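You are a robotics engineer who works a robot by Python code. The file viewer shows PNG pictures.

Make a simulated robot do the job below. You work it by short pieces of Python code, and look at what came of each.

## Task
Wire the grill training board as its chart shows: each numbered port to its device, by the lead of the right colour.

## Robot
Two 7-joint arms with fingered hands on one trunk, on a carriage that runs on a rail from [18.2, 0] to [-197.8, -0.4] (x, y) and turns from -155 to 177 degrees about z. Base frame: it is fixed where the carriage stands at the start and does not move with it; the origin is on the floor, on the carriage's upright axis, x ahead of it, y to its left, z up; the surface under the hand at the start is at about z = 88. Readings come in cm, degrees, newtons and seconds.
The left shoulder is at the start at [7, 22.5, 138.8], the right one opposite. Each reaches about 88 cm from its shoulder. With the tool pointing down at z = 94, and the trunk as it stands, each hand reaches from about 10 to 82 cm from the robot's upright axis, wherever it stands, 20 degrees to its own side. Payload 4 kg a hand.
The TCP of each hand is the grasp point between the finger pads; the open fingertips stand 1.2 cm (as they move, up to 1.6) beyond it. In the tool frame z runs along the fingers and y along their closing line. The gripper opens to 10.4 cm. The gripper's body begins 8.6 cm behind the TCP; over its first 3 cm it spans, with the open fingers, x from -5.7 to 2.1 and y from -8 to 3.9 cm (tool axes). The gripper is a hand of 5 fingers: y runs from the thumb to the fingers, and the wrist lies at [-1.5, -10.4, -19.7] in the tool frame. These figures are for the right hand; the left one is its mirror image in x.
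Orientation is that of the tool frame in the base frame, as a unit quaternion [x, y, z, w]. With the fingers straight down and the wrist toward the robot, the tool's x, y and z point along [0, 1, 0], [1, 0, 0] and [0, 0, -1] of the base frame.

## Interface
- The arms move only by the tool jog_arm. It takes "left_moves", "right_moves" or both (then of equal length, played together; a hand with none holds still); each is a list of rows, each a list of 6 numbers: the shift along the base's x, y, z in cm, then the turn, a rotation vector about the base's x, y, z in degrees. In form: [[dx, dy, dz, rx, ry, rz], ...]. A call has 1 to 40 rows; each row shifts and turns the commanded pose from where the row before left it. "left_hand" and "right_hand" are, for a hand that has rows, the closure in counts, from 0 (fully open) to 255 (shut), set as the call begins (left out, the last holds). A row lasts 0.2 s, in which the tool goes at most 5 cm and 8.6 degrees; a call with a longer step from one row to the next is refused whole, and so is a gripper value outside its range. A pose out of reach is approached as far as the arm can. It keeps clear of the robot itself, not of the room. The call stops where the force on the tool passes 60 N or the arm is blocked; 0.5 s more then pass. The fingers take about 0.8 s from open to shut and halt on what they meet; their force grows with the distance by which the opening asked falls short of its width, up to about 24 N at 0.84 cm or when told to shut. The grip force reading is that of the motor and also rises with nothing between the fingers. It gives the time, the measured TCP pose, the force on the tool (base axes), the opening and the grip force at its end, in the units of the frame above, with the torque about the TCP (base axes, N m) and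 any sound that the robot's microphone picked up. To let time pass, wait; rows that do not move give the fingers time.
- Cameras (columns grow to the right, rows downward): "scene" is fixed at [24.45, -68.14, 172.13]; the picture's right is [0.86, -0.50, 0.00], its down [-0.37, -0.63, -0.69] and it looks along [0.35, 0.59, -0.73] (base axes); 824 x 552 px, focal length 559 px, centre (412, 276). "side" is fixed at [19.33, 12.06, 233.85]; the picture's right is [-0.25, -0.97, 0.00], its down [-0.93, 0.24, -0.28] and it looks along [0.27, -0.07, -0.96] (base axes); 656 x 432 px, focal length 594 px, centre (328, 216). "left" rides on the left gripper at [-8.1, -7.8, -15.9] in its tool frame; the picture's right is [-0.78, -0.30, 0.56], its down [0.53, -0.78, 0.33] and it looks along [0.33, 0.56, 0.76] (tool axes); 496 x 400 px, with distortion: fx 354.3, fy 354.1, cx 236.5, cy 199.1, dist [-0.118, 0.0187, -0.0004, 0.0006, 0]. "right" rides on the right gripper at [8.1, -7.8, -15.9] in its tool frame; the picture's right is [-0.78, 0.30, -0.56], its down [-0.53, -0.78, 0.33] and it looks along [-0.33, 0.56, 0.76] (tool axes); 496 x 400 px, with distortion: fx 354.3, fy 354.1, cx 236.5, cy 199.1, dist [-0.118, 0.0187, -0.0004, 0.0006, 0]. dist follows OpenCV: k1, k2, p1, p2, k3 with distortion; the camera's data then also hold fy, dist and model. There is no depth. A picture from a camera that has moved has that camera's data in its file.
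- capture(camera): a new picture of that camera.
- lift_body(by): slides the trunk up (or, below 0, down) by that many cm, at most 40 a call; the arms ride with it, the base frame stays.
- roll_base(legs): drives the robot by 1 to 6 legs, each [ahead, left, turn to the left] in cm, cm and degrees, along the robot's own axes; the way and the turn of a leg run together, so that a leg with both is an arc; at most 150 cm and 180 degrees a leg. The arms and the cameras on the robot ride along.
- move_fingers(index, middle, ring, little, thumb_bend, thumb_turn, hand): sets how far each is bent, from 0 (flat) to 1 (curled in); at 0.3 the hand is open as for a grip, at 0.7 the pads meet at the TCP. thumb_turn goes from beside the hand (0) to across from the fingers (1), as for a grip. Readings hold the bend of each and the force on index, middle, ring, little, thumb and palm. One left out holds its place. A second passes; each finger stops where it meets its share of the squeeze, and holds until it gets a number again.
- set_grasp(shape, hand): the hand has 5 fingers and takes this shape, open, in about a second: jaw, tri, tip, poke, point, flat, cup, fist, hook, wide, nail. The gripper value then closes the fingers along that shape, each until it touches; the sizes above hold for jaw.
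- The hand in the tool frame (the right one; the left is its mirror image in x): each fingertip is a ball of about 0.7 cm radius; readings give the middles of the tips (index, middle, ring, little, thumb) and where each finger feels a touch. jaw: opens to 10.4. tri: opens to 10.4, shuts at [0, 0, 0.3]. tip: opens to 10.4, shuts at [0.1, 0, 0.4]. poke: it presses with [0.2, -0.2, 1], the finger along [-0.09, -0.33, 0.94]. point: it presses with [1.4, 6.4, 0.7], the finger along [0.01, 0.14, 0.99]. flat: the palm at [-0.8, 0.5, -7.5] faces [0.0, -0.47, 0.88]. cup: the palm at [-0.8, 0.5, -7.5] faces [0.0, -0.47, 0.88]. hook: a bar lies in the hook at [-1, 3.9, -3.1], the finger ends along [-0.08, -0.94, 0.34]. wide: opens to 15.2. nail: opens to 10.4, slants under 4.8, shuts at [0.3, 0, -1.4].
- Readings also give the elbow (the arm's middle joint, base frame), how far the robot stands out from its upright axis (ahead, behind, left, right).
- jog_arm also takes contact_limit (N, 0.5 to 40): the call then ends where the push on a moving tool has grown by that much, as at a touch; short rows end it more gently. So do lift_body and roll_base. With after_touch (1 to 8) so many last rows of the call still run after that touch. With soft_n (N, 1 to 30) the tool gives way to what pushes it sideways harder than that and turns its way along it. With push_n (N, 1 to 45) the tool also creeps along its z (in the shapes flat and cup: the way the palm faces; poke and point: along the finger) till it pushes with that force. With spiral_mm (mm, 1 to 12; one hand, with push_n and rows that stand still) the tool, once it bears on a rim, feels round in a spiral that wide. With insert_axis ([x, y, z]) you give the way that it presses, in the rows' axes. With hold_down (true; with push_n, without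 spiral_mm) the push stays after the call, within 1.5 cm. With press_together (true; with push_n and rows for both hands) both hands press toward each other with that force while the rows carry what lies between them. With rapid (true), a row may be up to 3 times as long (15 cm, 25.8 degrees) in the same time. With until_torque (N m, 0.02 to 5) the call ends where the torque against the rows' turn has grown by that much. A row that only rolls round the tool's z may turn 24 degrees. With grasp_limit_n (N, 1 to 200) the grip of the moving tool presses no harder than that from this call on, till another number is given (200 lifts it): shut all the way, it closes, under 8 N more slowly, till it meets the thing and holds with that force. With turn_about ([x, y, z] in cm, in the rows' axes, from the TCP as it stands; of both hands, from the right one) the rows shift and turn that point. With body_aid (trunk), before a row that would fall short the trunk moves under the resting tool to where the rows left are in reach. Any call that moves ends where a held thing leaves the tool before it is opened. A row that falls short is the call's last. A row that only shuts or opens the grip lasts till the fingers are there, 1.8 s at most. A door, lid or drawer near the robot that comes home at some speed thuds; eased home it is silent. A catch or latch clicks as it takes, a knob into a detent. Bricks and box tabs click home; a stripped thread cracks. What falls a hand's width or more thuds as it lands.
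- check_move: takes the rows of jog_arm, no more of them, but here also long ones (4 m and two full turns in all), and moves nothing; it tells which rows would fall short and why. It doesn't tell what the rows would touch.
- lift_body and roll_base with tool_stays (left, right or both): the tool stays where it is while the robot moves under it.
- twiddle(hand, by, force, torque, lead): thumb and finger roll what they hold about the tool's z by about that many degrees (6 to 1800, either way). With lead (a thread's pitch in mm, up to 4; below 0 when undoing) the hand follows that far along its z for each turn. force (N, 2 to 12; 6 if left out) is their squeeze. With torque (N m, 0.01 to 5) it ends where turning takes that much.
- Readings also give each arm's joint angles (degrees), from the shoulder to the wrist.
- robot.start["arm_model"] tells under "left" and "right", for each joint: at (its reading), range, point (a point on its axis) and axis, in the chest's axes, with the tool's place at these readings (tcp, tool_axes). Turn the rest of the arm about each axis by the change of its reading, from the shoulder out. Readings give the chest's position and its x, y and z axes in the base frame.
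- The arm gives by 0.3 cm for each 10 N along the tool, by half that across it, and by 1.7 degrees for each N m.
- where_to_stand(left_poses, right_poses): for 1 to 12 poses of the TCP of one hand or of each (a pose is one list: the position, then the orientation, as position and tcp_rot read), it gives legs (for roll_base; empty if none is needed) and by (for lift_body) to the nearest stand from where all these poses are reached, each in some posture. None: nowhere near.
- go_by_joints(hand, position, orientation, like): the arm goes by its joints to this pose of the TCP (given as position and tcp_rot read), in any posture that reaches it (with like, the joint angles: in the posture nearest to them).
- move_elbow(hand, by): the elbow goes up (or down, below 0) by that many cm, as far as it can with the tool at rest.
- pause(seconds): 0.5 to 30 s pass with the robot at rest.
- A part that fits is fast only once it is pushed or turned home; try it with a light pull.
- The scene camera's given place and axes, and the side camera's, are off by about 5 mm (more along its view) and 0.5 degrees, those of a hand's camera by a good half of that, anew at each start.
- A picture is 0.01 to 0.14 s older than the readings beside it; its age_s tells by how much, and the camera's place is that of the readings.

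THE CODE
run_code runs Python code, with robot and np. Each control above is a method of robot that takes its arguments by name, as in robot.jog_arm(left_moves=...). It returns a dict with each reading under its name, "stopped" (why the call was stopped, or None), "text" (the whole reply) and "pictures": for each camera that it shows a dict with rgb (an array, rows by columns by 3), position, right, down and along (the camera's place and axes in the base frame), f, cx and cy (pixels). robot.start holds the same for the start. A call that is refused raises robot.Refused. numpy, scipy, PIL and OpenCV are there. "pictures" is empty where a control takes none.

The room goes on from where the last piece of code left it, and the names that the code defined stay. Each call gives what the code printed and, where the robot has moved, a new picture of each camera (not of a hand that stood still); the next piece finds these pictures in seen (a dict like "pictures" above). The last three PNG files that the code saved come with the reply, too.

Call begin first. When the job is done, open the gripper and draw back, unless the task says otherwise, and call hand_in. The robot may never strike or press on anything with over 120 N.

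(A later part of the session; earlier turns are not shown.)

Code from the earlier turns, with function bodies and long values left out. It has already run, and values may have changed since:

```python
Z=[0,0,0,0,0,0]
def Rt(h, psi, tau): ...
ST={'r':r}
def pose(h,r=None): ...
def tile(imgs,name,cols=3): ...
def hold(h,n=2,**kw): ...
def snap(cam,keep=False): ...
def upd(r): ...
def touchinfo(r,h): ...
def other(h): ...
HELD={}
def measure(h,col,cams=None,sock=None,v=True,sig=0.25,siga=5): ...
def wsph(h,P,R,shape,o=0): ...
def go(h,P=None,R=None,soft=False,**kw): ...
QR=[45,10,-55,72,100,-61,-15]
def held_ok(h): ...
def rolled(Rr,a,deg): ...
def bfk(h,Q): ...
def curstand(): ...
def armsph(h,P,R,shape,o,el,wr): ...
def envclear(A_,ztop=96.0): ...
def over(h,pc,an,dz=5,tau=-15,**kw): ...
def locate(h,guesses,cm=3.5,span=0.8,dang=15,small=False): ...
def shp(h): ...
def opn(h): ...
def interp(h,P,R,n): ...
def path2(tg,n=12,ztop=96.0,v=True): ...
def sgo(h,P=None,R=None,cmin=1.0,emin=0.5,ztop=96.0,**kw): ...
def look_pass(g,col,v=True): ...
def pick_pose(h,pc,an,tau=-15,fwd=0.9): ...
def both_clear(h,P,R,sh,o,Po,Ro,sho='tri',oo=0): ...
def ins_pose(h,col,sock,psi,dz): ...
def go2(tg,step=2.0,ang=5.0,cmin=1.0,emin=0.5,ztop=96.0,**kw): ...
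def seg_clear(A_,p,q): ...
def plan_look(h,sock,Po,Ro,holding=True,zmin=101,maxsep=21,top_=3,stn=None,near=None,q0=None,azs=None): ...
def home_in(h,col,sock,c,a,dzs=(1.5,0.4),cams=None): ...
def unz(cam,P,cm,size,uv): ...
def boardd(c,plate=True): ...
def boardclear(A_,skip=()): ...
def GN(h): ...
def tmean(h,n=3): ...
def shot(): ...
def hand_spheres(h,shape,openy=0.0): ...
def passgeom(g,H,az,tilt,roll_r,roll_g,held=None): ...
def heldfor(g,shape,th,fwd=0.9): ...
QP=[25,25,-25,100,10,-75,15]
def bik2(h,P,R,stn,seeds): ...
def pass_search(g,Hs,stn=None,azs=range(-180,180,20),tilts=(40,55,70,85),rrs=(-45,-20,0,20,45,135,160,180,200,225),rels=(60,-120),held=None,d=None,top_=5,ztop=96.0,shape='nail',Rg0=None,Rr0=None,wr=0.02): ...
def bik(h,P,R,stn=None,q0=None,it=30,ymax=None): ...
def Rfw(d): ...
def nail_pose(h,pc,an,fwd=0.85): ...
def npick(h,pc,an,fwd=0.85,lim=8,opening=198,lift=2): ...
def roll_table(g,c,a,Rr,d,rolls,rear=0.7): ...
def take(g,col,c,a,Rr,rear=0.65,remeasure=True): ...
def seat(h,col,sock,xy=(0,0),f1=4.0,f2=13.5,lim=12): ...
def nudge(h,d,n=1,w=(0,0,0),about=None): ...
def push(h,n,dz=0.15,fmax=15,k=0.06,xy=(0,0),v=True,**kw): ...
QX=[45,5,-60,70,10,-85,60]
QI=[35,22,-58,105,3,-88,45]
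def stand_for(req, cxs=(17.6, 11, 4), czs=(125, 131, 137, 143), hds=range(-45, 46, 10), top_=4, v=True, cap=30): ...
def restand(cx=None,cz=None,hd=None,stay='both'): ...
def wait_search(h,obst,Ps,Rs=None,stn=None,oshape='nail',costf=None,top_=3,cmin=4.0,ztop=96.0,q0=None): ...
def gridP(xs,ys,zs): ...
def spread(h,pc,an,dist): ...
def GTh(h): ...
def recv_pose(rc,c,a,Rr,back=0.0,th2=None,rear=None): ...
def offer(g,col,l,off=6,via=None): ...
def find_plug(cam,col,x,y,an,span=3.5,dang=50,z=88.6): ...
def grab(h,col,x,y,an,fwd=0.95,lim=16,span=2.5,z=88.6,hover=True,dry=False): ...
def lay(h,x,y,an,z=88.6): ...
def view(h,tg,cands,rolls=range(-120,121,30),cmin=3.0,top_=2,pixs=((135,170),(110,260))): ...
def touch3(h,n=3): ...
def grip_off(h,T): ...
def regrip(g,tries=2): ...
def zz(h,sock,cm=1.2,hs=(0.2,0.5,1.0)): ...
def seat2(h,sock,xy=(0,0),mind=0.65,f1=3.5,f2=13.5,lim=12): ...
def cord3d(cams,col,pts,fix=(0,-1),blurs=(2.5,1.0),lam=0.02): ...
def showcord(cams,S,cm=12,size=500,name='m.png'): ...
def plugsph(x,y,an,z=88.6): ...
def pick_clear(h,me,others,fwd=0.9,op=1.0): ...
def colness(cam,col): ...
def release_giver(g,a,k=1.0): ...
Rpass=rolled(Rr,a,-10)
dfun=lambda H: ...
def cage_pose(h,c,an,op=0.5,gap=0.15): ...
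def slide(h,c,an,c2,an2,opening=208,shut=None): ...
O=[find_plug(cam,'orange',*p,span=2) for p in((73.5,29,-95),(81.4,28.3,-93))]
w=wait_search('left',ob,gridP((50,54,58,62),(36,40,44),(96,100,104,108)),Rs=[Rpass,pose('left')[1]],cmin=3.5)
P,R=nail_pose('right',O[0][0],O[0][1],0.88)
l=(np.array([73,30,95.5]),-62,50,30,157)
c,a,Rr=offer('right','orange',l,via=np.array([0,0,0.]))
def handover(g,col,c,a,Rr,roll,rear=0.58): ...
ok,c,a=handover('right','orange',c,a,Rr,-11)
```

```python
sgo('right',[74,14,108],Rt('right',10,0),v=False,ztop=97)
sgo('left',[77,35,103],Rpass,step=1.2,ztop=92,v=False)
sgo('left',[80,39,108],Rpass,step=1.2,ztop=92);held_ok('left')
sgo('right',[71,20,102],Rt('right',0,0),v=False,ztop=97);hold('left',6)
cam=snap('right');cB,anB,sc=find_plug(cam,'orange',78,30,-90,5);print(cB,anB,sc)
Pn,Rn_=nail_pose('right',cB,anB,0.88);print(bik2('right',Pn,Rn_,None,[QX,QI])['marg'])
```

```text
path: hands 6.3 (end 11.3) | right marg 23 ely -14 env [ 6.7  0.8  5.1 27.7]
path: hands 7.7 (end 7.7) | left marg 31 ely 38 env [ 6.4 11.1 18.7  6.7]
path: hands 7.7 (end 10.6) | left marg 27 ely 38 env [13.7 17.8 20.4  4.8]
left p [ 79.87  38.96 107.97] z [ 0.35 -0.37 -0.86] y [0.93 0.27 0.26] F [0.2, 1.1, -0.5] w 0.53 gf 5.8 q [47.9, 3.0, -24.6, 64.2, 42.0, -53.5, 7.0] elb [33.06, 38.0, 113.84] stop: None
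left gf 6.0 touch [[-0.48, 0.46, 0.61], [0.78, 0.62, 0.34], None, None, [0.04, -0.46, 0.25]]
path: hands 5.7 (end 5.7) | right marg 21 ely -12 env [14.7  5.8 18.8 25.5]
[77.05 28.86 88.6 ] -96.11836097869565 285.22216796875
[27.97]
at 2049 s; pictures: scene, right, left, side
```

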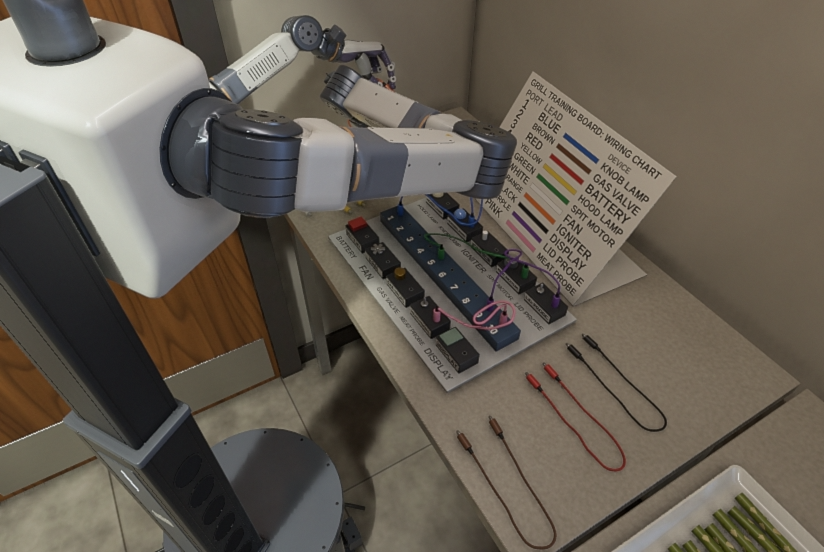

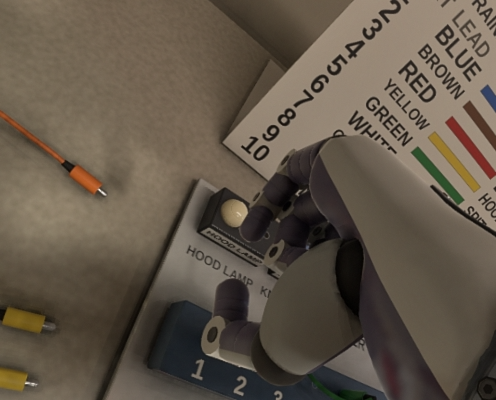

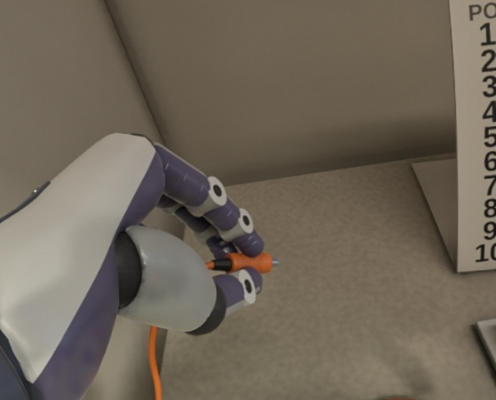

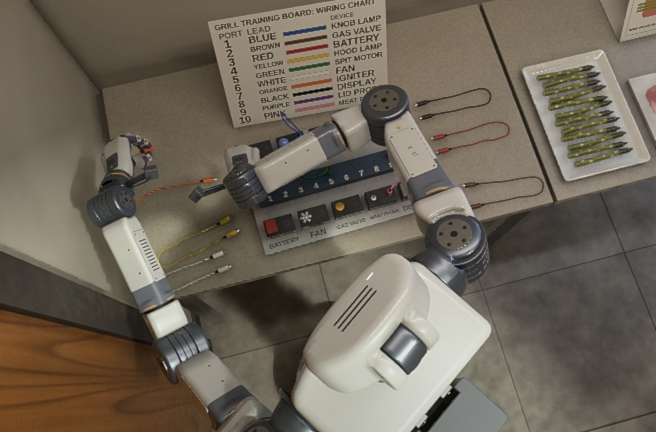

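```python
P,R=nail_pose('right',cB,anB,0.88)
sgo('right',P+[-1,-4,8],R,ztop=93,v=False,right_hand=198)
sgo('right',P+[0,-0.8,4.5],R,ztop=92,v=False)
cB=grab('right','orange',cB[0],cB[1],anB,fwd=0.88,span=1.5,hover=False)
```

```text
path: hands 5.0 (end 5.0) | right marg 18 ely -8 env [ 8.   5.3 11.8 21. ]
path: hands 3.7 (end 3.7) | right marg 26 ely -4 env [ 4.5  4.9 10.9 17.8]
plug [77.3  28.79 88.6 ] -96.1 302 [('plate', 3.31), ('hood', 4.43)]
low [-0.13  0.18  0.34] {'right_mean force': [-0.41, -0.01, -0.63], 'right_finger forces': [0.0, 0.1, 0.1, 0.0, 0.0, 0.0]}
down [-0.02  0.19 -0.06] {'right_mean force': [0.28, 0.07, 1.66], 'right_finger forces': [3.3, 0.0, 0.0, 0.0, 0.3, 0.1], 'right_touch': [[0.65, 1.43, -0.74], None, None, None, [0.26, -1.9, -0.66]]}
shut [-0.21  0.16 -0.06] 0.76 4.8 {'right_mean force': [1.11, -0.22, 3.41], 'right_finger forces': [7.2, 0.0, 0.0, 0.0, 5.3, 0.1], 'right_touch': [[0.49, 0.47, -1.15], None, None, None, [0.14, -1.0, -1.43]]}
lifted 0.3 16.0 {'right_mean force': [-0.08, 0.22, -0.44], 'right_finger forces': [15.9, 0.1, 0.1, 0.1, 16.7, 0.0], 'right_touch': [[0.23, 0.11, -0.76], None, None, None, [0.17, -1.07, -0.8]]} (array([ 1.01, -0.18, -1.33]), array([-1.,  0.,  0.]))
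at 2062 s; pictures: scene, right, side, m.png
```

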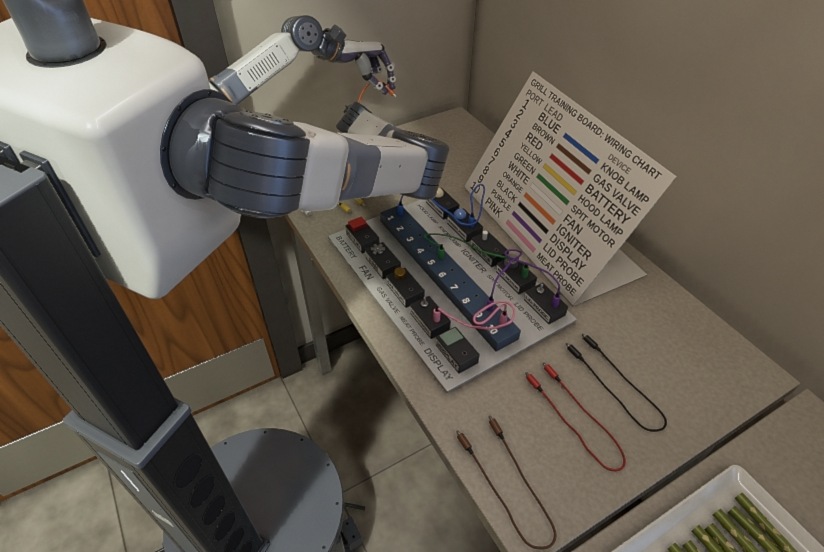

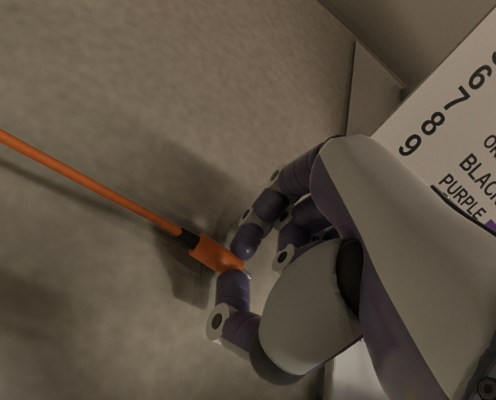

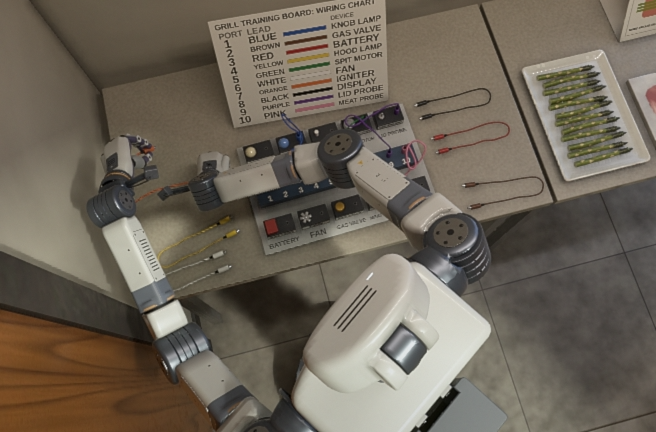

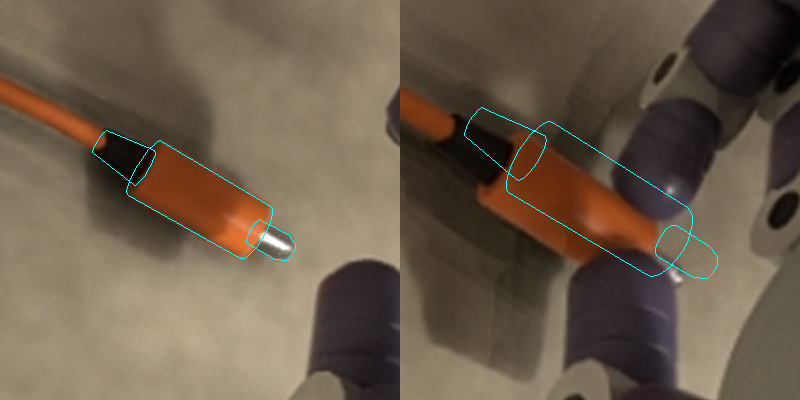

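```python
for k in range(3):
    r=hold('right',10);print(r['right_grip_width'],r['right_grip_force'],touchinfo(r,'right'),r['right_fingertips'][0] if 'right_fingertips' in r else '')
print([k for k in r if k.startswith('right')])
HELD['right']=(np.array([1.2,-0.65,-1.1]),np.array([-0.97,0,0.25]))
c,a,tip,ims=measure('right','orange',['right'],siga=10);tile(ims,'m.png')
```

```text
0.3 16.2 {'right_mean force': [-0.19, -0.05, -0.06], 'right_finger forces': [16.0, 0.0, 0.0, 0.1, 16.6, 0.1], 'right_touch': [[0.1, 0.13, -0.78], None, None, None, [0.2, -1.05, -0.83]]} [0.41, 0.67, -1.16]
0.3 16.0 {'right_mean force': [-0.08, 0.1, -0.23], 'right_finger forces': [16.0, 0.1, 0.1, 0.1, 16.7, 0.0], 'right_touch': [[0.05, 0.24, -0.85], None, None, None, [0.23, -1.03, -0.8]]} [0.41, 0.67, -1.16]
0.3 15.7 {'right_mean force': [-0.03, 0.05, -0.31], 'right_finger forces': [17.2, 0.0, 0.1, 0.0, 18.0, 0.1], 'right_touch': [[0.19, 0.22, -0.68], None, None, None, [0.11, -1.0, -0.92]]} [0.41, 0.67, -1.16]
['right_position', 'right_tcp_rot', 'right_contact_force', 'right_mean force', 'right_moment', 'right_grip_width', 'right_grip_force', 'right_shape', 'right_bend', 'right_finger forces', 'right_fingertips', 'right_touch', 'right_joint angles', 'right_elbow', "right joints allow a turn about the tool's z of"]
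meas tip [76.9  26.82 89.24] axis [ 0.04 -0.98 -0.2 ]  [[14.6, 2.8, 2.1]] nref [0] tool [ 1.19 -0.54 -0.98] [-0.97  0.15  0.2 ] gf 16.1
at 2070 s; pictures: scene, side, m.png
```

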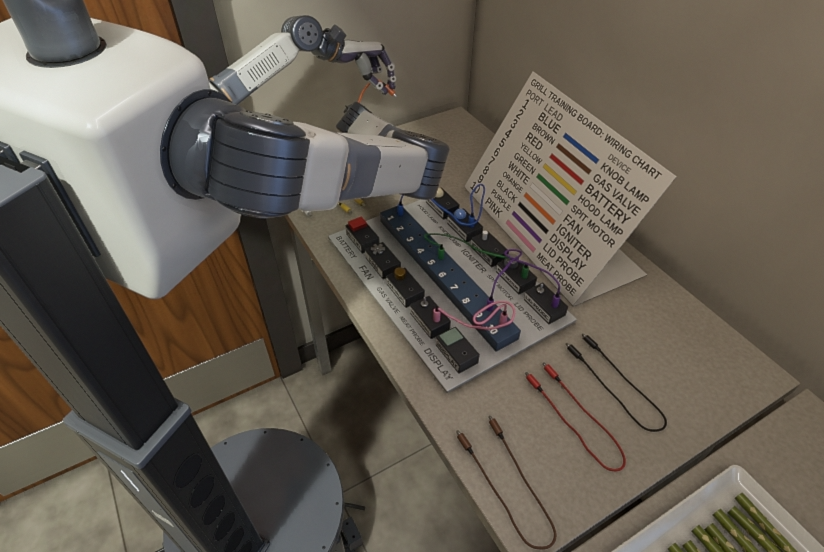

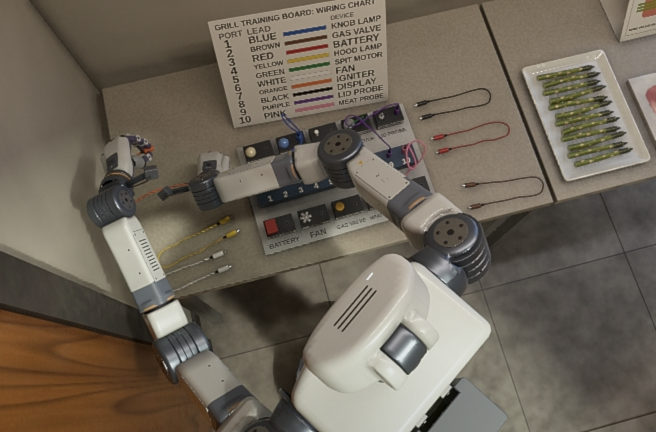

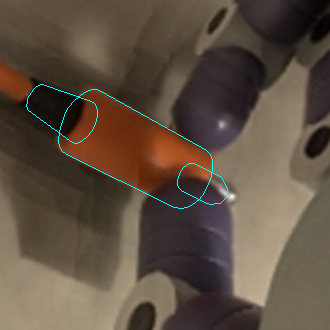

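```python
for k in range(14):
    r=upd(robot.jog_arm(right_moves=[[0,0,-0.15,0,0,0],Z,Z]))
    if r['right_mean force'][2]>1.0: break
print(k,pose('right')[0],touchinfo(r,'right'))
hold('right',5,right_hand=198);go('right',pose('right')[0]+[0,0,2],None,step=0.7,v=False);go('right',pose('right')[0]+[0,-0.6,2.5],None,step=1.2,v=False);hold('right',4)
cB=grab('right','orange',77.2,28.8,-94,fwd=0.78,span=2.0,hover=False)
```

```text
7 [77.15 27.78 87.84] {'right_mean force': [0.22, -0.27, 3.82], 'right_finger forces': [17.4, 0.0, 0.0, 0.1, 18.9, 0.1], 'right_touch': [[0.22, 0.23, -0.72], None, None, None, [0.1, -0.98, -0.9]]}
plug [76.83 28.99 88.6 ] -94.1 303 [('plate', 3.56), ('hood', 4.77)]
low [0.08 0.1  0.52] {'right_mean force': [0.44, -0.07, -0.05], 'right_finger forces': [0.1, 0.0, 0.0, 0.0, 0.0, 0.0]}
down [ 0.   -0.05 -0.05] {'right_mean force': [0.13, -0.04, 0.31], 'right_finger forces': [2.8, 0.0, 0.1, 0.0, 0.1, 0.0], 'right_touch': [[0.6, 1.25, -0.66], None, None, None, None]}
shut [ 0.17  0.11 -0.06] 0.81 4.8 {'right_mean force': [0.99, -0.16, 3.27], 'right_finger forces': [6.7, 0.0, 0.1, 0.0, 5.1, 0.0], 'right_touch': [[0.52, 0.46, -1.2], None, None, None, [0.24, -0.96, -1.43]]}
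lifted 0.36 15.9 {'right_mean force': [0.19, 0.18, -0.16], 'right_finger forces': [16.6, 0.0, 0.0, 0.0, 16.4, 0.0], 'right_touch': [[0.33, 0.3, -1.19], None, None, None, [0.16, -0.87, -1.32]]} (array([ 0.92, -0.18, -1.33]), array([-1.,  0.,  0.]))
at 2090 s; pictures: scene, right, side, m.png
```

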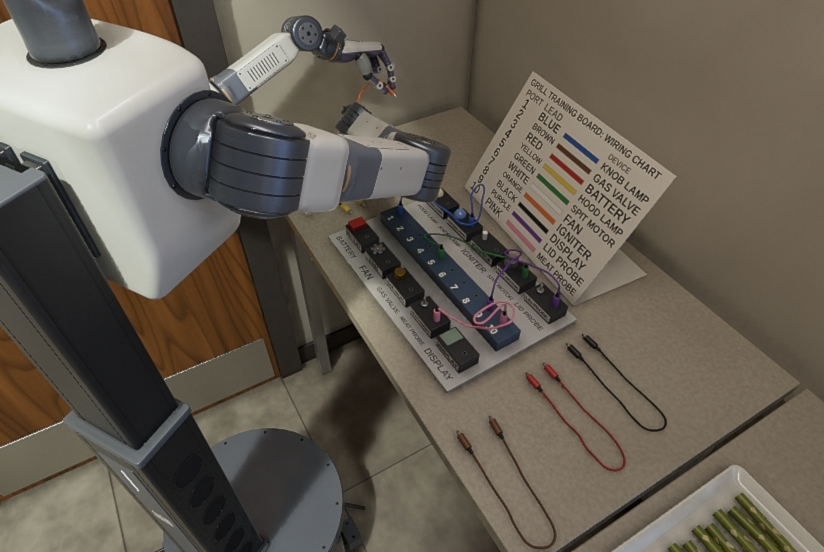

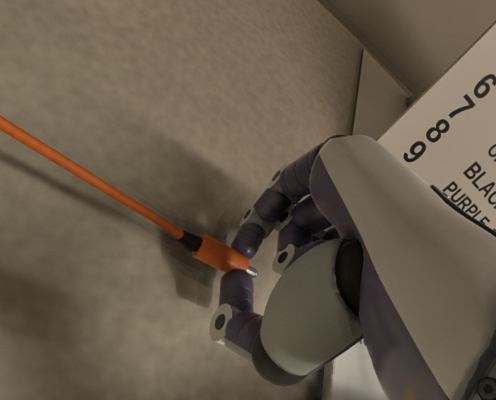

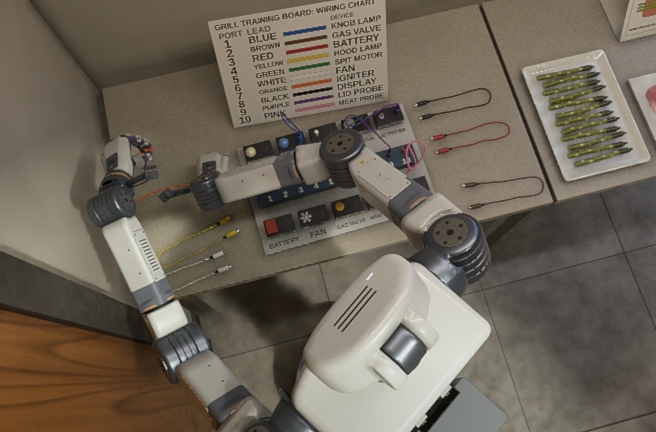

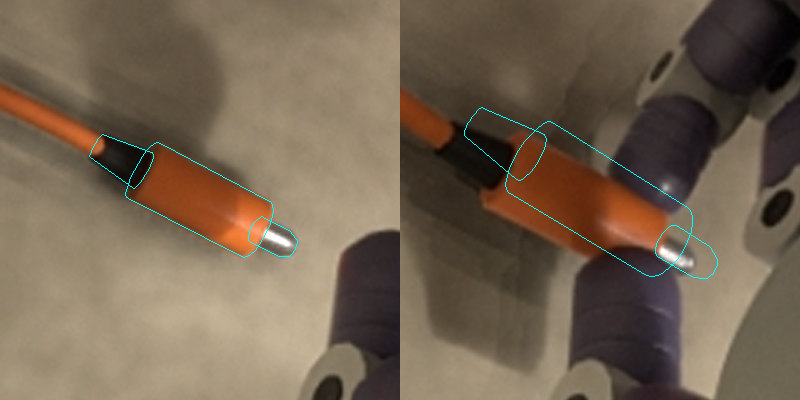

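```python
HELD['right']=(np.array([1.1,-0.6,-1.2]),np.array([-1.,0,0]))
sgo('right',[76,25,96],None,step=1.2,ztop=92,v=False);held_ok('right')
go2({'left':([74,30,116],None),'right':([72,17,108],Rt('right',15,0))},step=1.5);held_ok('right');held_ok('left')
r=upd(robot.lift_body(by=6))
r=upd(robot.roll_base(legs=[[0,0,-33]]));print(curstand(),pose('left')[0],pose('right')[0],r['stopped']);held_ok('left');held_ok('right')
best={}
for psi in (20,40):
    Pi,Ri=ins_pose('left','orange','ign',psi,2.0)
    P_,R_=ins_pose('left','orange','ign',psi,-0.95);print(psi,boardclear(wsph('left',P_,R_,'tri',0.8),skip=['ign']))
    for stn in [(17.5,140,-20),(17.5,137,-10),(17.5,141,0)]:
        print(stn,bik('left',Pi,Ri,stn,QI,it=40)['marg'])
        best[psi,stn]=plan_look('right','ign',Pi,Ri,azs=range(-140,-109,10),top_=2,stn=stn,q0=QR,zmin=101)
```

```text
path: hands 4.2 (end 4.3) | right marg 26 ely -3 env [ 1.5  4.  10.  17. ]
right gf 16.4 touch [[0.26, 0.29, -1.18], None, None, None, [0.16, -0.93, -1.43]]
path: hands 3.6 (end 3.6) | left marg 26 ely 38 env [18.6 20.8 23.4  5.1] | right marg 24 ely -7 env [ 8.7  3.9 13.2 19.9]
left p [ 73.97  30.04 116.02] z [ 0.35 -0.37 -0.86] y [0.93 0.28 0.25] F [0.0, 0.0, -0.9] w 0.5 gf 6.3 q [41.9, 1.8, -26.7, 93.5, 30.0, -71.7, 26.3] elb [31.04, 35.89, 110.86] stop: None
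right p [ 72.13  16.92 107.94] z [ 0. -0. -1.] y [0.97 0.26 0.  ] F [0.2, 0.4, 0.0] w 0.35 gf 16.3 q [70.2, 41.2, -79.6, 114.5, 38.1, -92.5, 87.4] elb [68.43, -18.42, 126.49] stop: None
right gf 15.9 touch [[0.33, 0.34, -1.18], None, None, None, [0.21, -0.91, -1.42]]
left gf 6.5 touch [[-0.47, 0.32, 0.53], [0.79, 0.71, 0.31], None, None, [0.27, -0.35, 0.36]]
(np.float64(17.71), np.float64(141.07), np.float64(-0.15469822876935715)) [ 81.22  -5.77 122.05] [ 72.49 -15.59 113.91] None
left gf 6.2 touch [[-0.35, 0.42, 0.61], [0.64, 0.74, 0.32], None, None, [0.18, -0.45, 0.31]]
right gf 16.6 touch [[0.38, 0.27, -1.14], None, None, None, [0.22, -0.9, -1.45]]
20 [('spit_f', 0.59), ('spit', 1.59)]
(17.5, 140, -20) [30.92]
9.6 [ 77.9 -21.2 103.1] (36, -120, 20, -60) sin 0.45 occ 3.1 env 5.7 clr 3.2 [  43.   12.  -35.   54.  102.  -69. -134.]
10.4 [ 77.5 -20.7 103.9] (36, -120, 20, -30) sin 0.45 occ 3.1 env 5.8 clr 5.5 [  54.    2.  -24.   17.  111.  -87. -128.]
(17.5, 137, -10) [31.75]
7.5 [ 82.4 -18.4 101.1] (32, -110, 20, -60) sin 0.53 occ 2.9 env 3.6 clr 4.4 [  50.   14.  -31.   39.  105.  -78. -135.]
7.9 [ 76.8 -21.9 101.7] (36, -120, 12, -30) sin 0.55 occ 3.3 env 3.6 clr 5.4 [  38.   15.  -13.   40.  117.  -88. -123.]
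(17.5, 141, 0) [18.]
7.5 [ 82.4 -18.4 101.1] (32, -110, 20, -60) sin 0.53 occ 2.9 env 3.6 clr 4.4 [  39.   25.  -23.   48.  107.  -76. -136.]
7.8 [ 79.  -17.7 102.2] (32, -110, 12, -60) sin 0.62 occ 3.1 env 4.4 clr 4.4 [  47.   18.  -17.   19.  113. -100. -154.]
40 [('spit_f', -0.14), ('spit', 1.38)]
(17.5, 140, -20) [45.24]
6.5 [ 75.9 -17.3 101.4] (32, -130, 12, -30) sin 0.62 occ 3.1 env 3.2 clr 4.9 [  36.    3.  -19.   41.  112.  -76. -133.]
6.6 [ 79.8 -18.  101.8] (32, -120, 20, -60) sin 0.63 occ 2.7 env 4.3 clr 4.0 [  45.    7.  -36.   46.  101.  -67. -137.]
(17.5, 137, -10) [40.09]
5.9 [ 82.4 -18.4 101.1] (32, -110, 20, -60) sin 0.72 occ 2.6 env 3.6 clr 4.6 [  50.   14.  -31.   39.  105.  -78. -135.]
6.1 [ 76.1 -16.6 102.4] (32, -120, 12, -60) sin 0.70 occ 3.0 env 4.8 clr 4.4 [  34.   15.  -19.   55.  111.  -83. -141.]
(17.5, 141, 0) [26.36]
5.9 [ 82.4 -18.4 101.1] (32, -110, 20, -60) sin 0.72 occ 2.6 env 3.6 clr 4.6 [  39.   25.  -23.   48.  107.  -76. -136.]
6.1 [ 79.6 -16.4 103.8] (32, -110, 20, -60) sin 0.72 occ 2.6 env 6.0 clr 3.2 [  42.   21.  -21.   38.  113.  -91. -139.]
at 2102 s; pictures: scene, right, left, side
```

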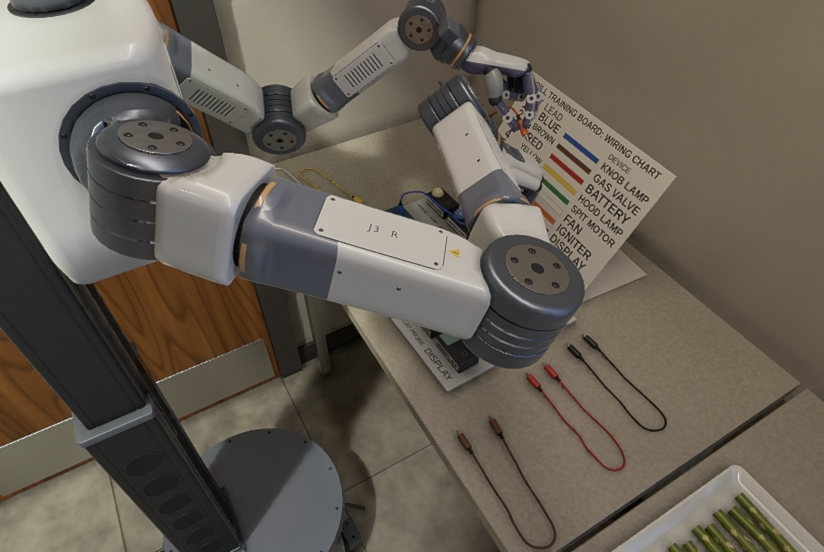

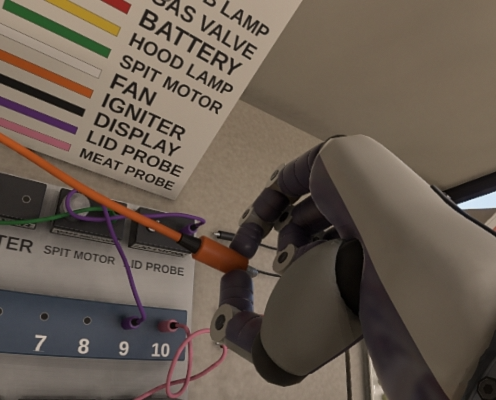

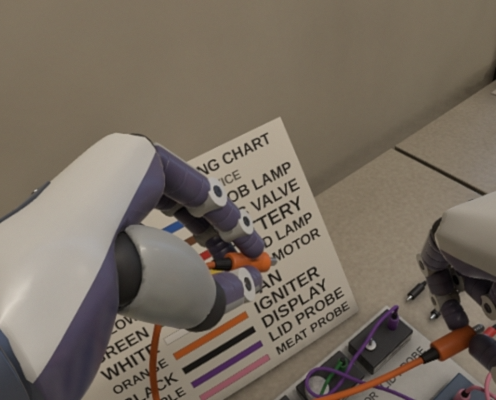

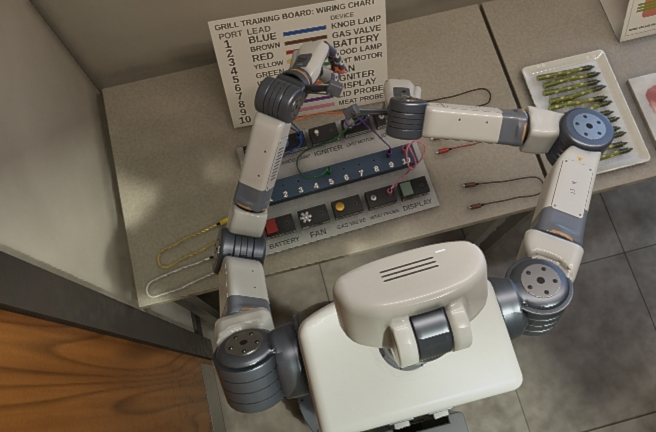

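```python
restand(hd=-12)
Pi,Ri=ins_pose('left','orange','ign',15,2.0)
Pl,Rl=best[20,(17.5,137,-10)][1][1:3]
go2({'left':(Pi+[-1,0,14],Ri),'right':(Pl+[-1,2,10],Rl)},step=1.5);held_ok('left');held_ok('right')
restand(cz=138)
c,a,tip,ims=measure('left','orange',['left','right'],'ign',siga=10);tile(ims,'m.png')
```

```text
stand [ 17.7 141.1 -12.1] elbows [50.73, 23.63, 115.1] [46.88, -41.84, 131.79]
path: hands 3.8 (end 5.0) | left marg 14 ely 24 env [20.2 13.6 16.2 25.3] | right marg 26 ely -42 env [20.  12.9 21.  59.1]
left p [ 79.9   -5.03 111.07] z [ 0.13  0.43 -0.89] y [ 0.97 -0.26  0.01] F [0.3, 0.3, -0.5] w 0.55 gf 5.9 q [48.3, 8.4, -53.2, 88.0, -1.3, -100.3, 32.2] elb [55.59, 18.29, 119.78] stop: None
right p [ 76.   -19.9  111.54] z [ 0.45  0.75 -0.48] y [-0.1   0.58  0.81] F [0.0, 0.0, -0.7] w 0.35 gf 16.0 q [54.3, 33.8, -74.0, 57.7, -6.1, 65.2, 45.9] elb [40.12, -45.49, 124.59] stop: None
left gf 5.8 touch [[-0.39, 0.35, 0.55], [0.63, 0.78, 0.31], None, None, [0.25, -0.38, 0.24]]
right gf 15.5 touch [[0.29, 0.21, -1.16], None, None, None, [0.25, -0.88, -1.4]]
stand [ 17.7 138.1 -12. ] elbows [56.59, 17.96, 117.46] [39.05, -46.77, 122.8]
meas tip [ 80.05  -5.05 108.12] axis [-0.04 -0.09 -0.99] ('off', array([-1.1 ,  0.1 , 16.12])) [[6.6, 7.1, 2.3], [8.6, 2.2, 3.3]] nref [2, 0] tool [-0.15  0.16  0.81] [-0.53 -0.02  0.85] gf 6.0
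at 2113 s; pictures: scene, right, left, side, m.png
```

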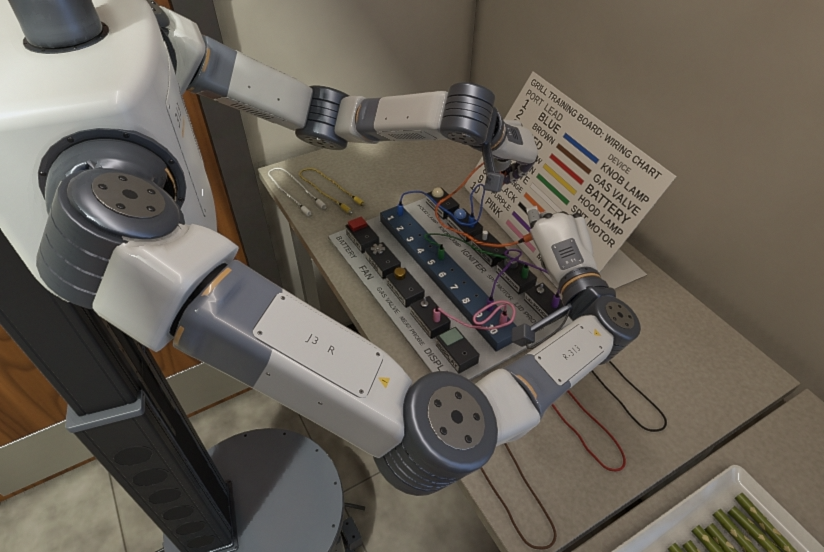

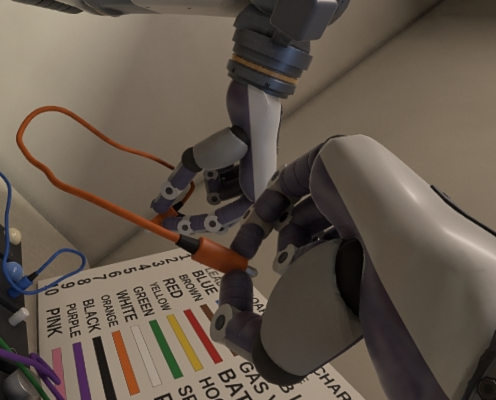

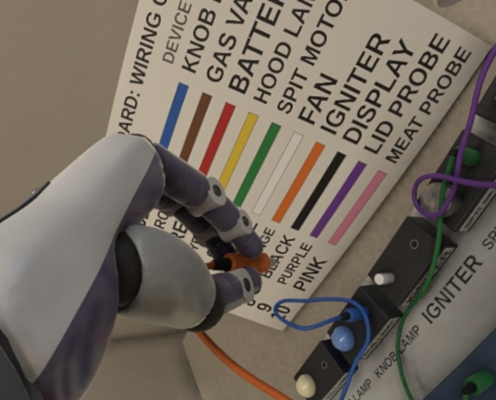

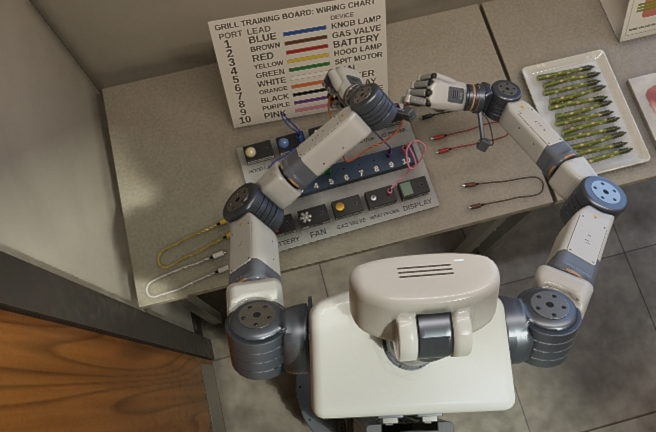

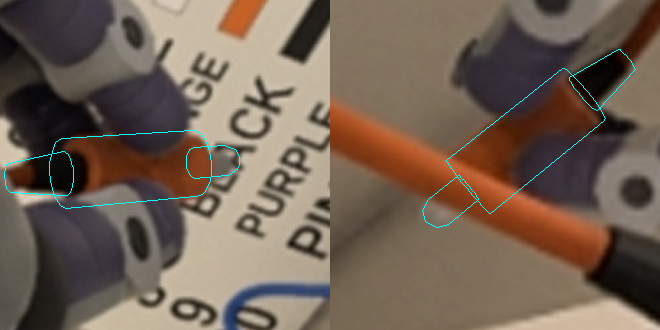

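```python
for psi in (-5,5,15):
    P_,R_=ins_pose('left','orange','ign',psi,-0.95);print(psi,[boardclear(wsph('left',P_,R_,'tri',o),skip=['ign'])[0] for o in(0.1,0.8)],bik('left',P_,R_)['marg'])
Pi,Ri=ins_pose('left','orange','ign',8,2.0)
lk=plan_look('right','ign',Pi,Ri,azs=range(-130,-89,10),top_=5,zmin=102.5)
```

```text
-5 [('spit_f', 1.44), ('spit_f', 1.81)] [17.88]
5 [('spit_f', 0.96), ('spit_f', 1.26)] [22.81]
15 [('spit_f', 0.48), ('spit_f', 0.69)] [27.55]
8.6 [ 82.7 -18.1 107.2] (36, -90, 28, -120) sin 0.51 occ 2.3 env 9.8 clr 3.1 [ 73.  10. -84.  21. -41.  89. -10.]
9.1 [ 82.3 -20.7 104.3] (36, -100, 20, -90) sin 0.46 occ 2.7 env 7.2 clr 3.7 [ 68.  13. -80.  20. -32.  86.   7.]
10.4 [ 81.1 -21.9 102.5] (36, -110, 20, -60) sin 0.36 occ 2.9 env 5.0 clr 3.5 [ 63.  23. -80.  38. -27.  70.  34.]
17.1 [ 82.6 -21.2 103.5] (36, -110, 36, -30) sin 0.22 occ 2.4 env 5.9 clr 5.7 [ 72.  18. -91.  33. -30.  66.  75.]
17.1 [ 82.1 -18.5 106.9] (36, -110, 36, -30) sin 0.22 occ 2.4 env 9.0 clr 3.7 [ 70.  14. -86.  26. -20.  75.  70.]
at 2113 s; pictures: none, as the robot has not moved
```

```python
for q0 in (None,QP,QI):
    lk=plan_look('right','ign',Pi,Ri,azs=(160,170,180,-170),top_=4,zmin=99.5,maxsep=24,q0=q0);print()
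    if q0 is None: lk0=lk
```

```text
6.3 [63.4 -8.9 99.9] (36, 170, 28, 90) sin 0.81 occ 1.7 env 2.2 clr 3.7 [-16.  -4. -39. 103. -88. -45. 117.]

5.7 [63.4 -8.9 99.9] (36, 170, 28, 90) sin 0.81 occ 1.7 env 2.2 clr 3.7 [ -0.  10. -58. 103. -74. -68. 121.]
at 2113 s; pictures: none, as the robot has not moved
```

```python
Pi,Ri=ins_pose('left','orange','ign',8,2.0)
lk=plan_look('right','ign',Pi,Ri,azs=(-80,-70,-60),top_=5,zmin=102.5,maxsep=23)
lk=plan_look('right','ign',Pi,Ri,azs=range(-130,-89,10),top_=1,zmin=102.5)
Pl,Rl=lk[0][1],lk[0][2]
go2({'left':(Pi+[0,0,6],Ri),'right':(Pl+[0,-1,3],Rl)},step=1.2)
go2({'left':(Pi+[0,0,1],Ri),'right':(Pl+[0,-0.5,0],Rl)},step=1.0)
print(touchinfo(ST['r'],'left'))
c,a,tip,ims=measure('left','orange',['left','right'],'ign');tile(ims+zz('left','ign',3.0,(1,2,3,4,5)),'m.png',2)
```

```text
8.6 [ 82.7 -18.1 107.2] (36, -90, 28, -120) sin 0.51 occ 2.3 env 9.8 clr 3.1 [ 73.  10. -84.  21. -41.  89. -10.]
path: hands 3.3 (end 3.8) | left marg 11 ely 18 env [13.6  5.6 11.  30.8] | right marg 25 ely -36 env [18.8 12.8 13.5 74.2]
left p [ 80.85  -5.43 103.06] z [ 0.1   0.52 -0.85] y [ 0.99 -0.14  0.03] F [0.7, -0.9, -0.3] w 0.46 gf 5.9 q [47.8, 3.2, -57.0, 74.5, -8.8, -98.5, 38.6] elb [54.83, 15.48, 116.06] stop: None
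right p [ 82.75 -18.92 110.29] z [ 0.51  0.72 -0.47] y [-0.86  0.45 -0.25] F [-1.2, -0.6, -0.5] w 0.35 gf 16.1 q [75.3, 14.0, -82.8, 28.2, -41.7, 88.5, -6.3] elb [50.2, -36.54, 129.79] stop: None
path: hands 3.8 (end 3.9) | left marg 16 ely 15 env [ 8.6  0.6  8.6 33.7] | right marg 17 ely -34 env [18.3 10.3 12.1 73.7]
left p [81.06 -5.3  97.89] z [ 0.1   0.52 -0.85] y [ 0.99 -0.14  0.03] F [0.6, -0.7, -0.6] w 0.46 gf 6.0 q [45.7, 2.6, -59.6, 68.7, -9.4, -92.6, 42.8] elb [53.99, 15.63, 114.63] stop: None
right p [ 82.67 -18.61 107.16] z [ 0.51  0.72 -0.48] y [-0.86  0.45 -0.24] F [0.4, 0.2, 0.0] w 0.35 gf 15.9 q [73.3, 9.1, -83.1, 18.7, -42.2, 90.8, -10.7] elb [50.57, -33.44, 128.5] stop: None
{'left_finger forces': [1.6, 5.7, 0.0, 0.0, 5.6, 0.0], 'left_touch': [[-0.38, 0.37, 0.59], [0.7, 0.76, 0.35], None, None, [0.26, -0.35, 0.29]]}
meas tip [81.41 -4.39 94.85] axis [ 0.08  0.2  -0.98] ('off', array([0.26, 0.75, 2.85])) [[7.5, 6.7, 2.7], [11.6, 7.2, 3.4]] nref [2, 2] tool [-0.03  0.12  0.95] [-0.35  0.02  0.94] gf 6.3
at 2121 s; pictures: scene, right, left, side, m.png
```

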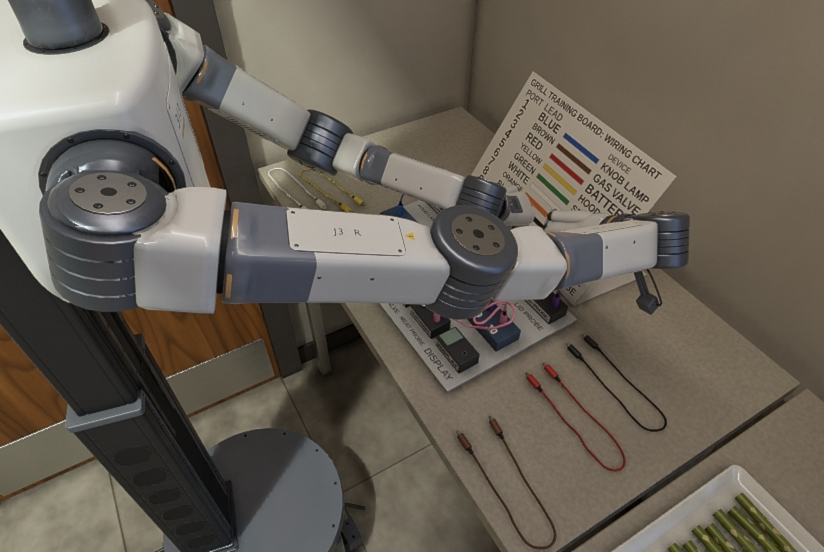

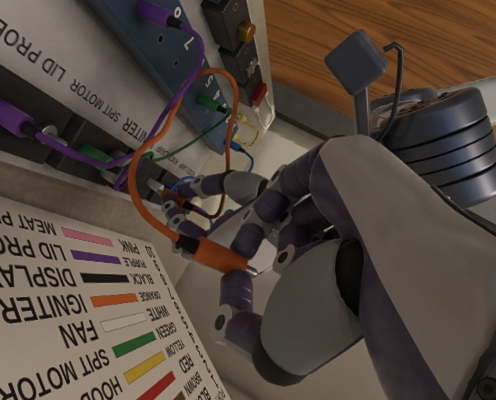

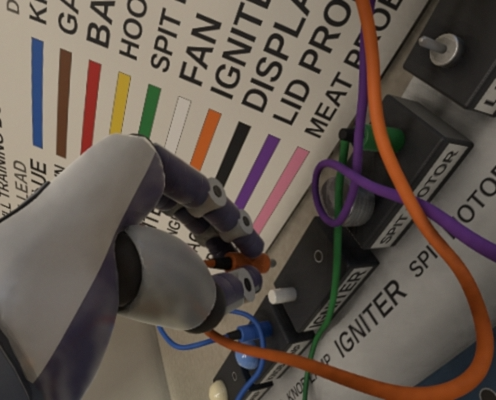

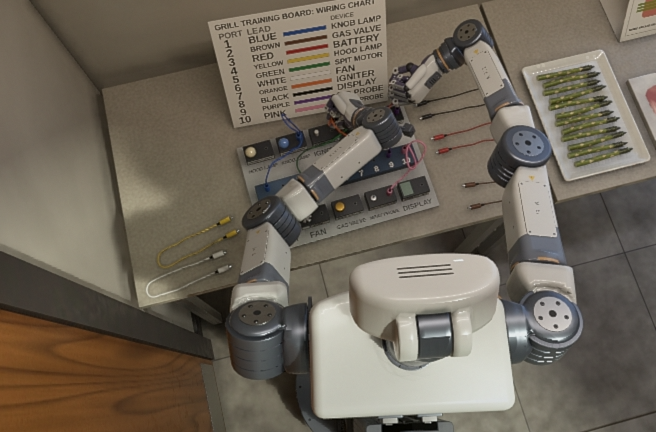

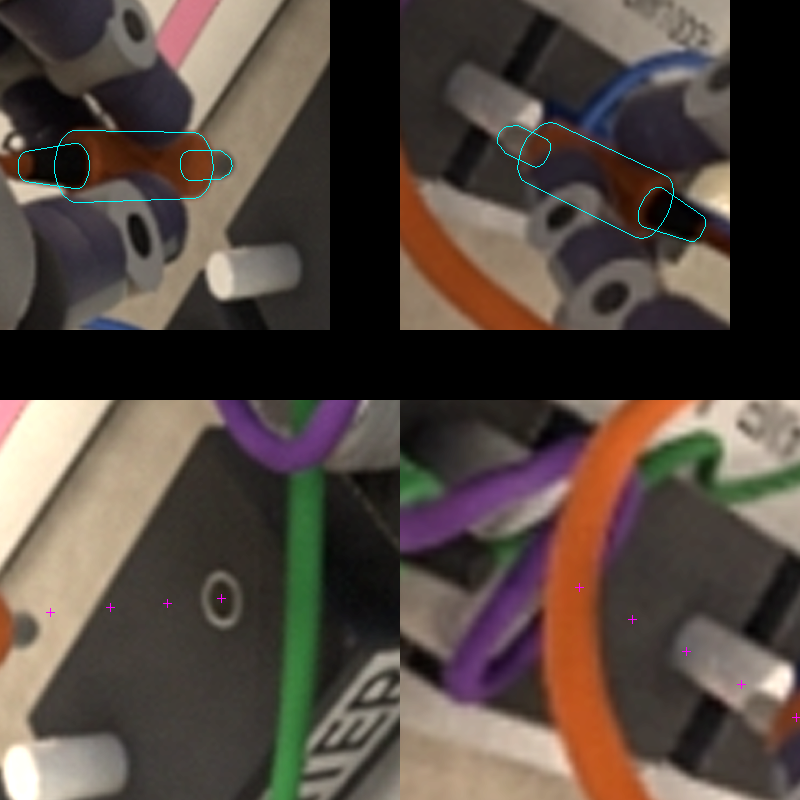

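```python
c,a,ims=home_in('left','orange','ign',c,a,dzs=(1.6,0.45));tile(ims+zz('left','ign',2.0,(0.5,1,2,3)),'m.png',2);print(touchinfo(ST['r'],'left'))
```

```text
meas tip [81.15 -5.23 93.69] axis [ 0.01  0.02 -1.  ] ('off', array([ 0.  , -0.08,  1.69])) [[7.5, 6.6, 2.6], [11.9, 5.5, 2.9]] nref [2, 2] tool [-0.15  0.27  1.14] [-0.33  0.03  0.94] gf 5.8
meas tip [81.  -5.  92.4] axis [-0.03  0.03 -1.  ] ('off', array([-0.14,  0.15,  0.4 ])) [[8.6, 3.5, 2.5], [12.7, 5.5, 3.1]] nref [1, 2] tool [-0.19  0.17  1.05] [-0.31 -0.01  0.95] gf 5.9
{'left_mean force': [0.24, -0.17, -0.16], 'left_finger forces': [1.5, 5.2, 0.1, 0.1, 5.0, 0.0], 'left_touch': [[-0.41, 0.43, 0.66], [0.66, 0.59, 0.34], None, None, [0.19, -0.38, 0.27]]}
at 2126 s; pictures: scene, left, side, m.png
```

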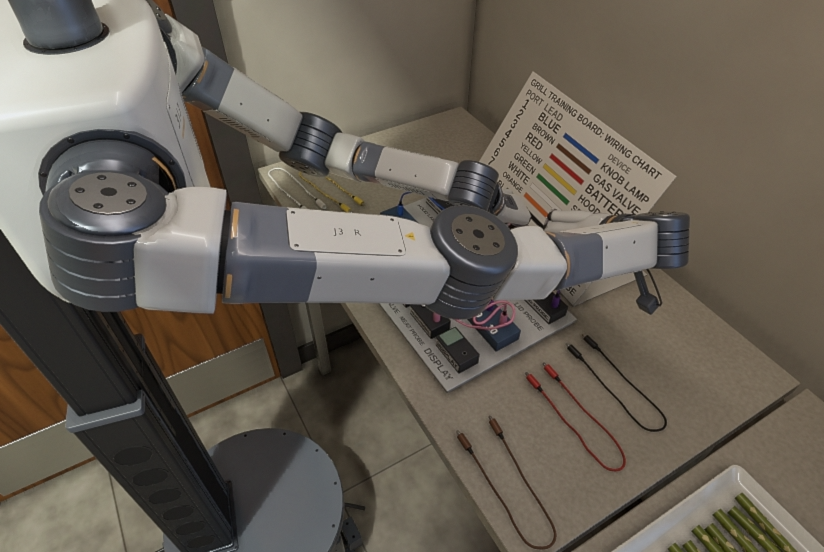

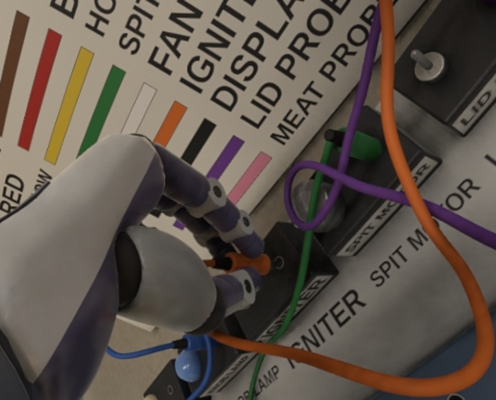

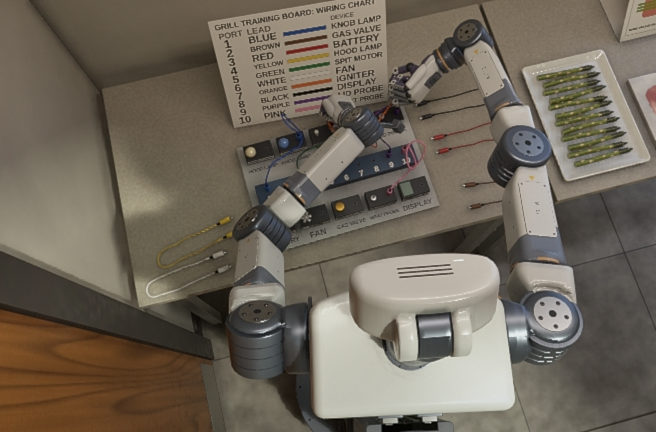

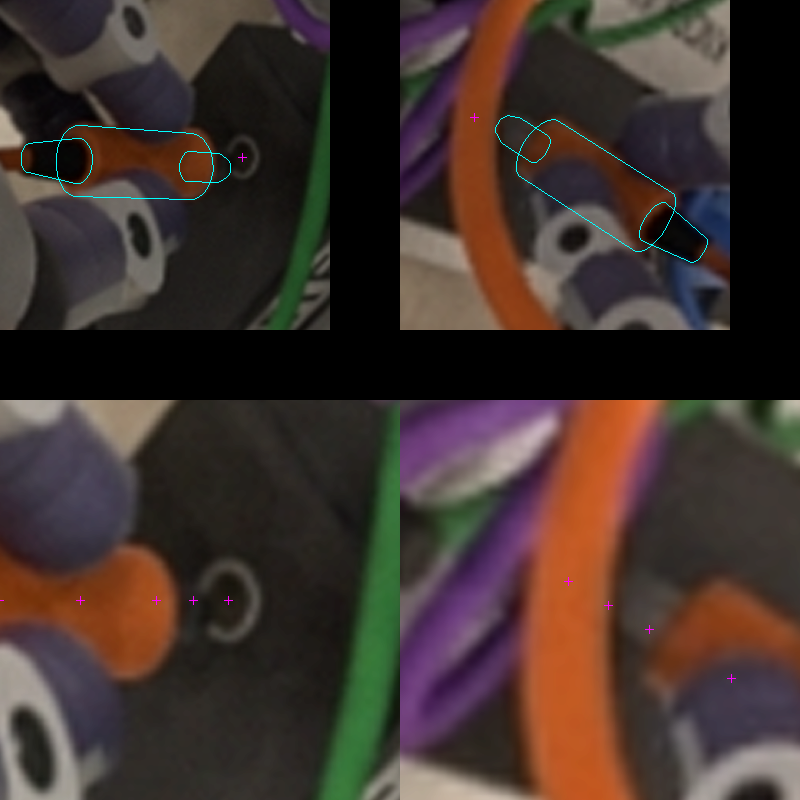

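```python
s=seat2('left','ign',xy=(0.14,-0.05),mind=0.65)
tile(zz('left','ign',2.0,()),'m.png',2)
```

```text
entered 0.90 {'left_mean force': [-0.31, -0.23, 4.18], 'left_finger forces': [2.1, 4.8, 0.1, 0.0, 5.6, 0.1], 'left_touch': [[-0.43, 0.4, 0.59], [0.74, 0.74, 0.26], None, None, [0.14, -0.36, 0.39]]}
0 [81.07 -5.62 94.64] F [-0.08  0.    4.45] ff [5.4, 9.3, 11.2] ty [0.25, 0.67, -0.38]
1 [81.15 -5.58 94.64] F [-0.02 -0.45  5.88] ff [5.3, 9.4, 11.6] ty [0.31, 0.71, -0.42]
2 [81.16 -5.54 94.61] F [ 0.52 -0.02  7.24] ff [5.1, 10.0, 11.6] ty [0.32, 0.71, -0.37]
3 [81.19 -5.56 94.56] F [ 0.16 -0.12  8.15] ff [4.9, 10.2, 12.2] ty [0.28, 0.68, -0.39]
4 [81.03 -5.5  94.43] F [ 0.62 -0.18  9.86] ff [5.0, 10.6, 12.2] ty [0.29, 0.73, -0.47]
5 [81.15 -5.51 94.41] F [ 0.71 -0.2  11.97] ff [4.8, 11.3, 12.8] ty [0.27, 0.74, -0.37]
6 [81.16 -5.51 94.36] F [-0.01  0.02 12.93] ff [4.6, 11.4, 13.3] ty [0.35, 0.71, -0.39]
  >> heard: snap
7 [81.13 -5.55 94.06] F [-0.2   0.38 13.55] ff [5.6, 11.1, 12.9] ty [0.36, 0.79, -0.39]
snap travel 1.65
at 2142 s; pictures: scene, left, side, m.png
```

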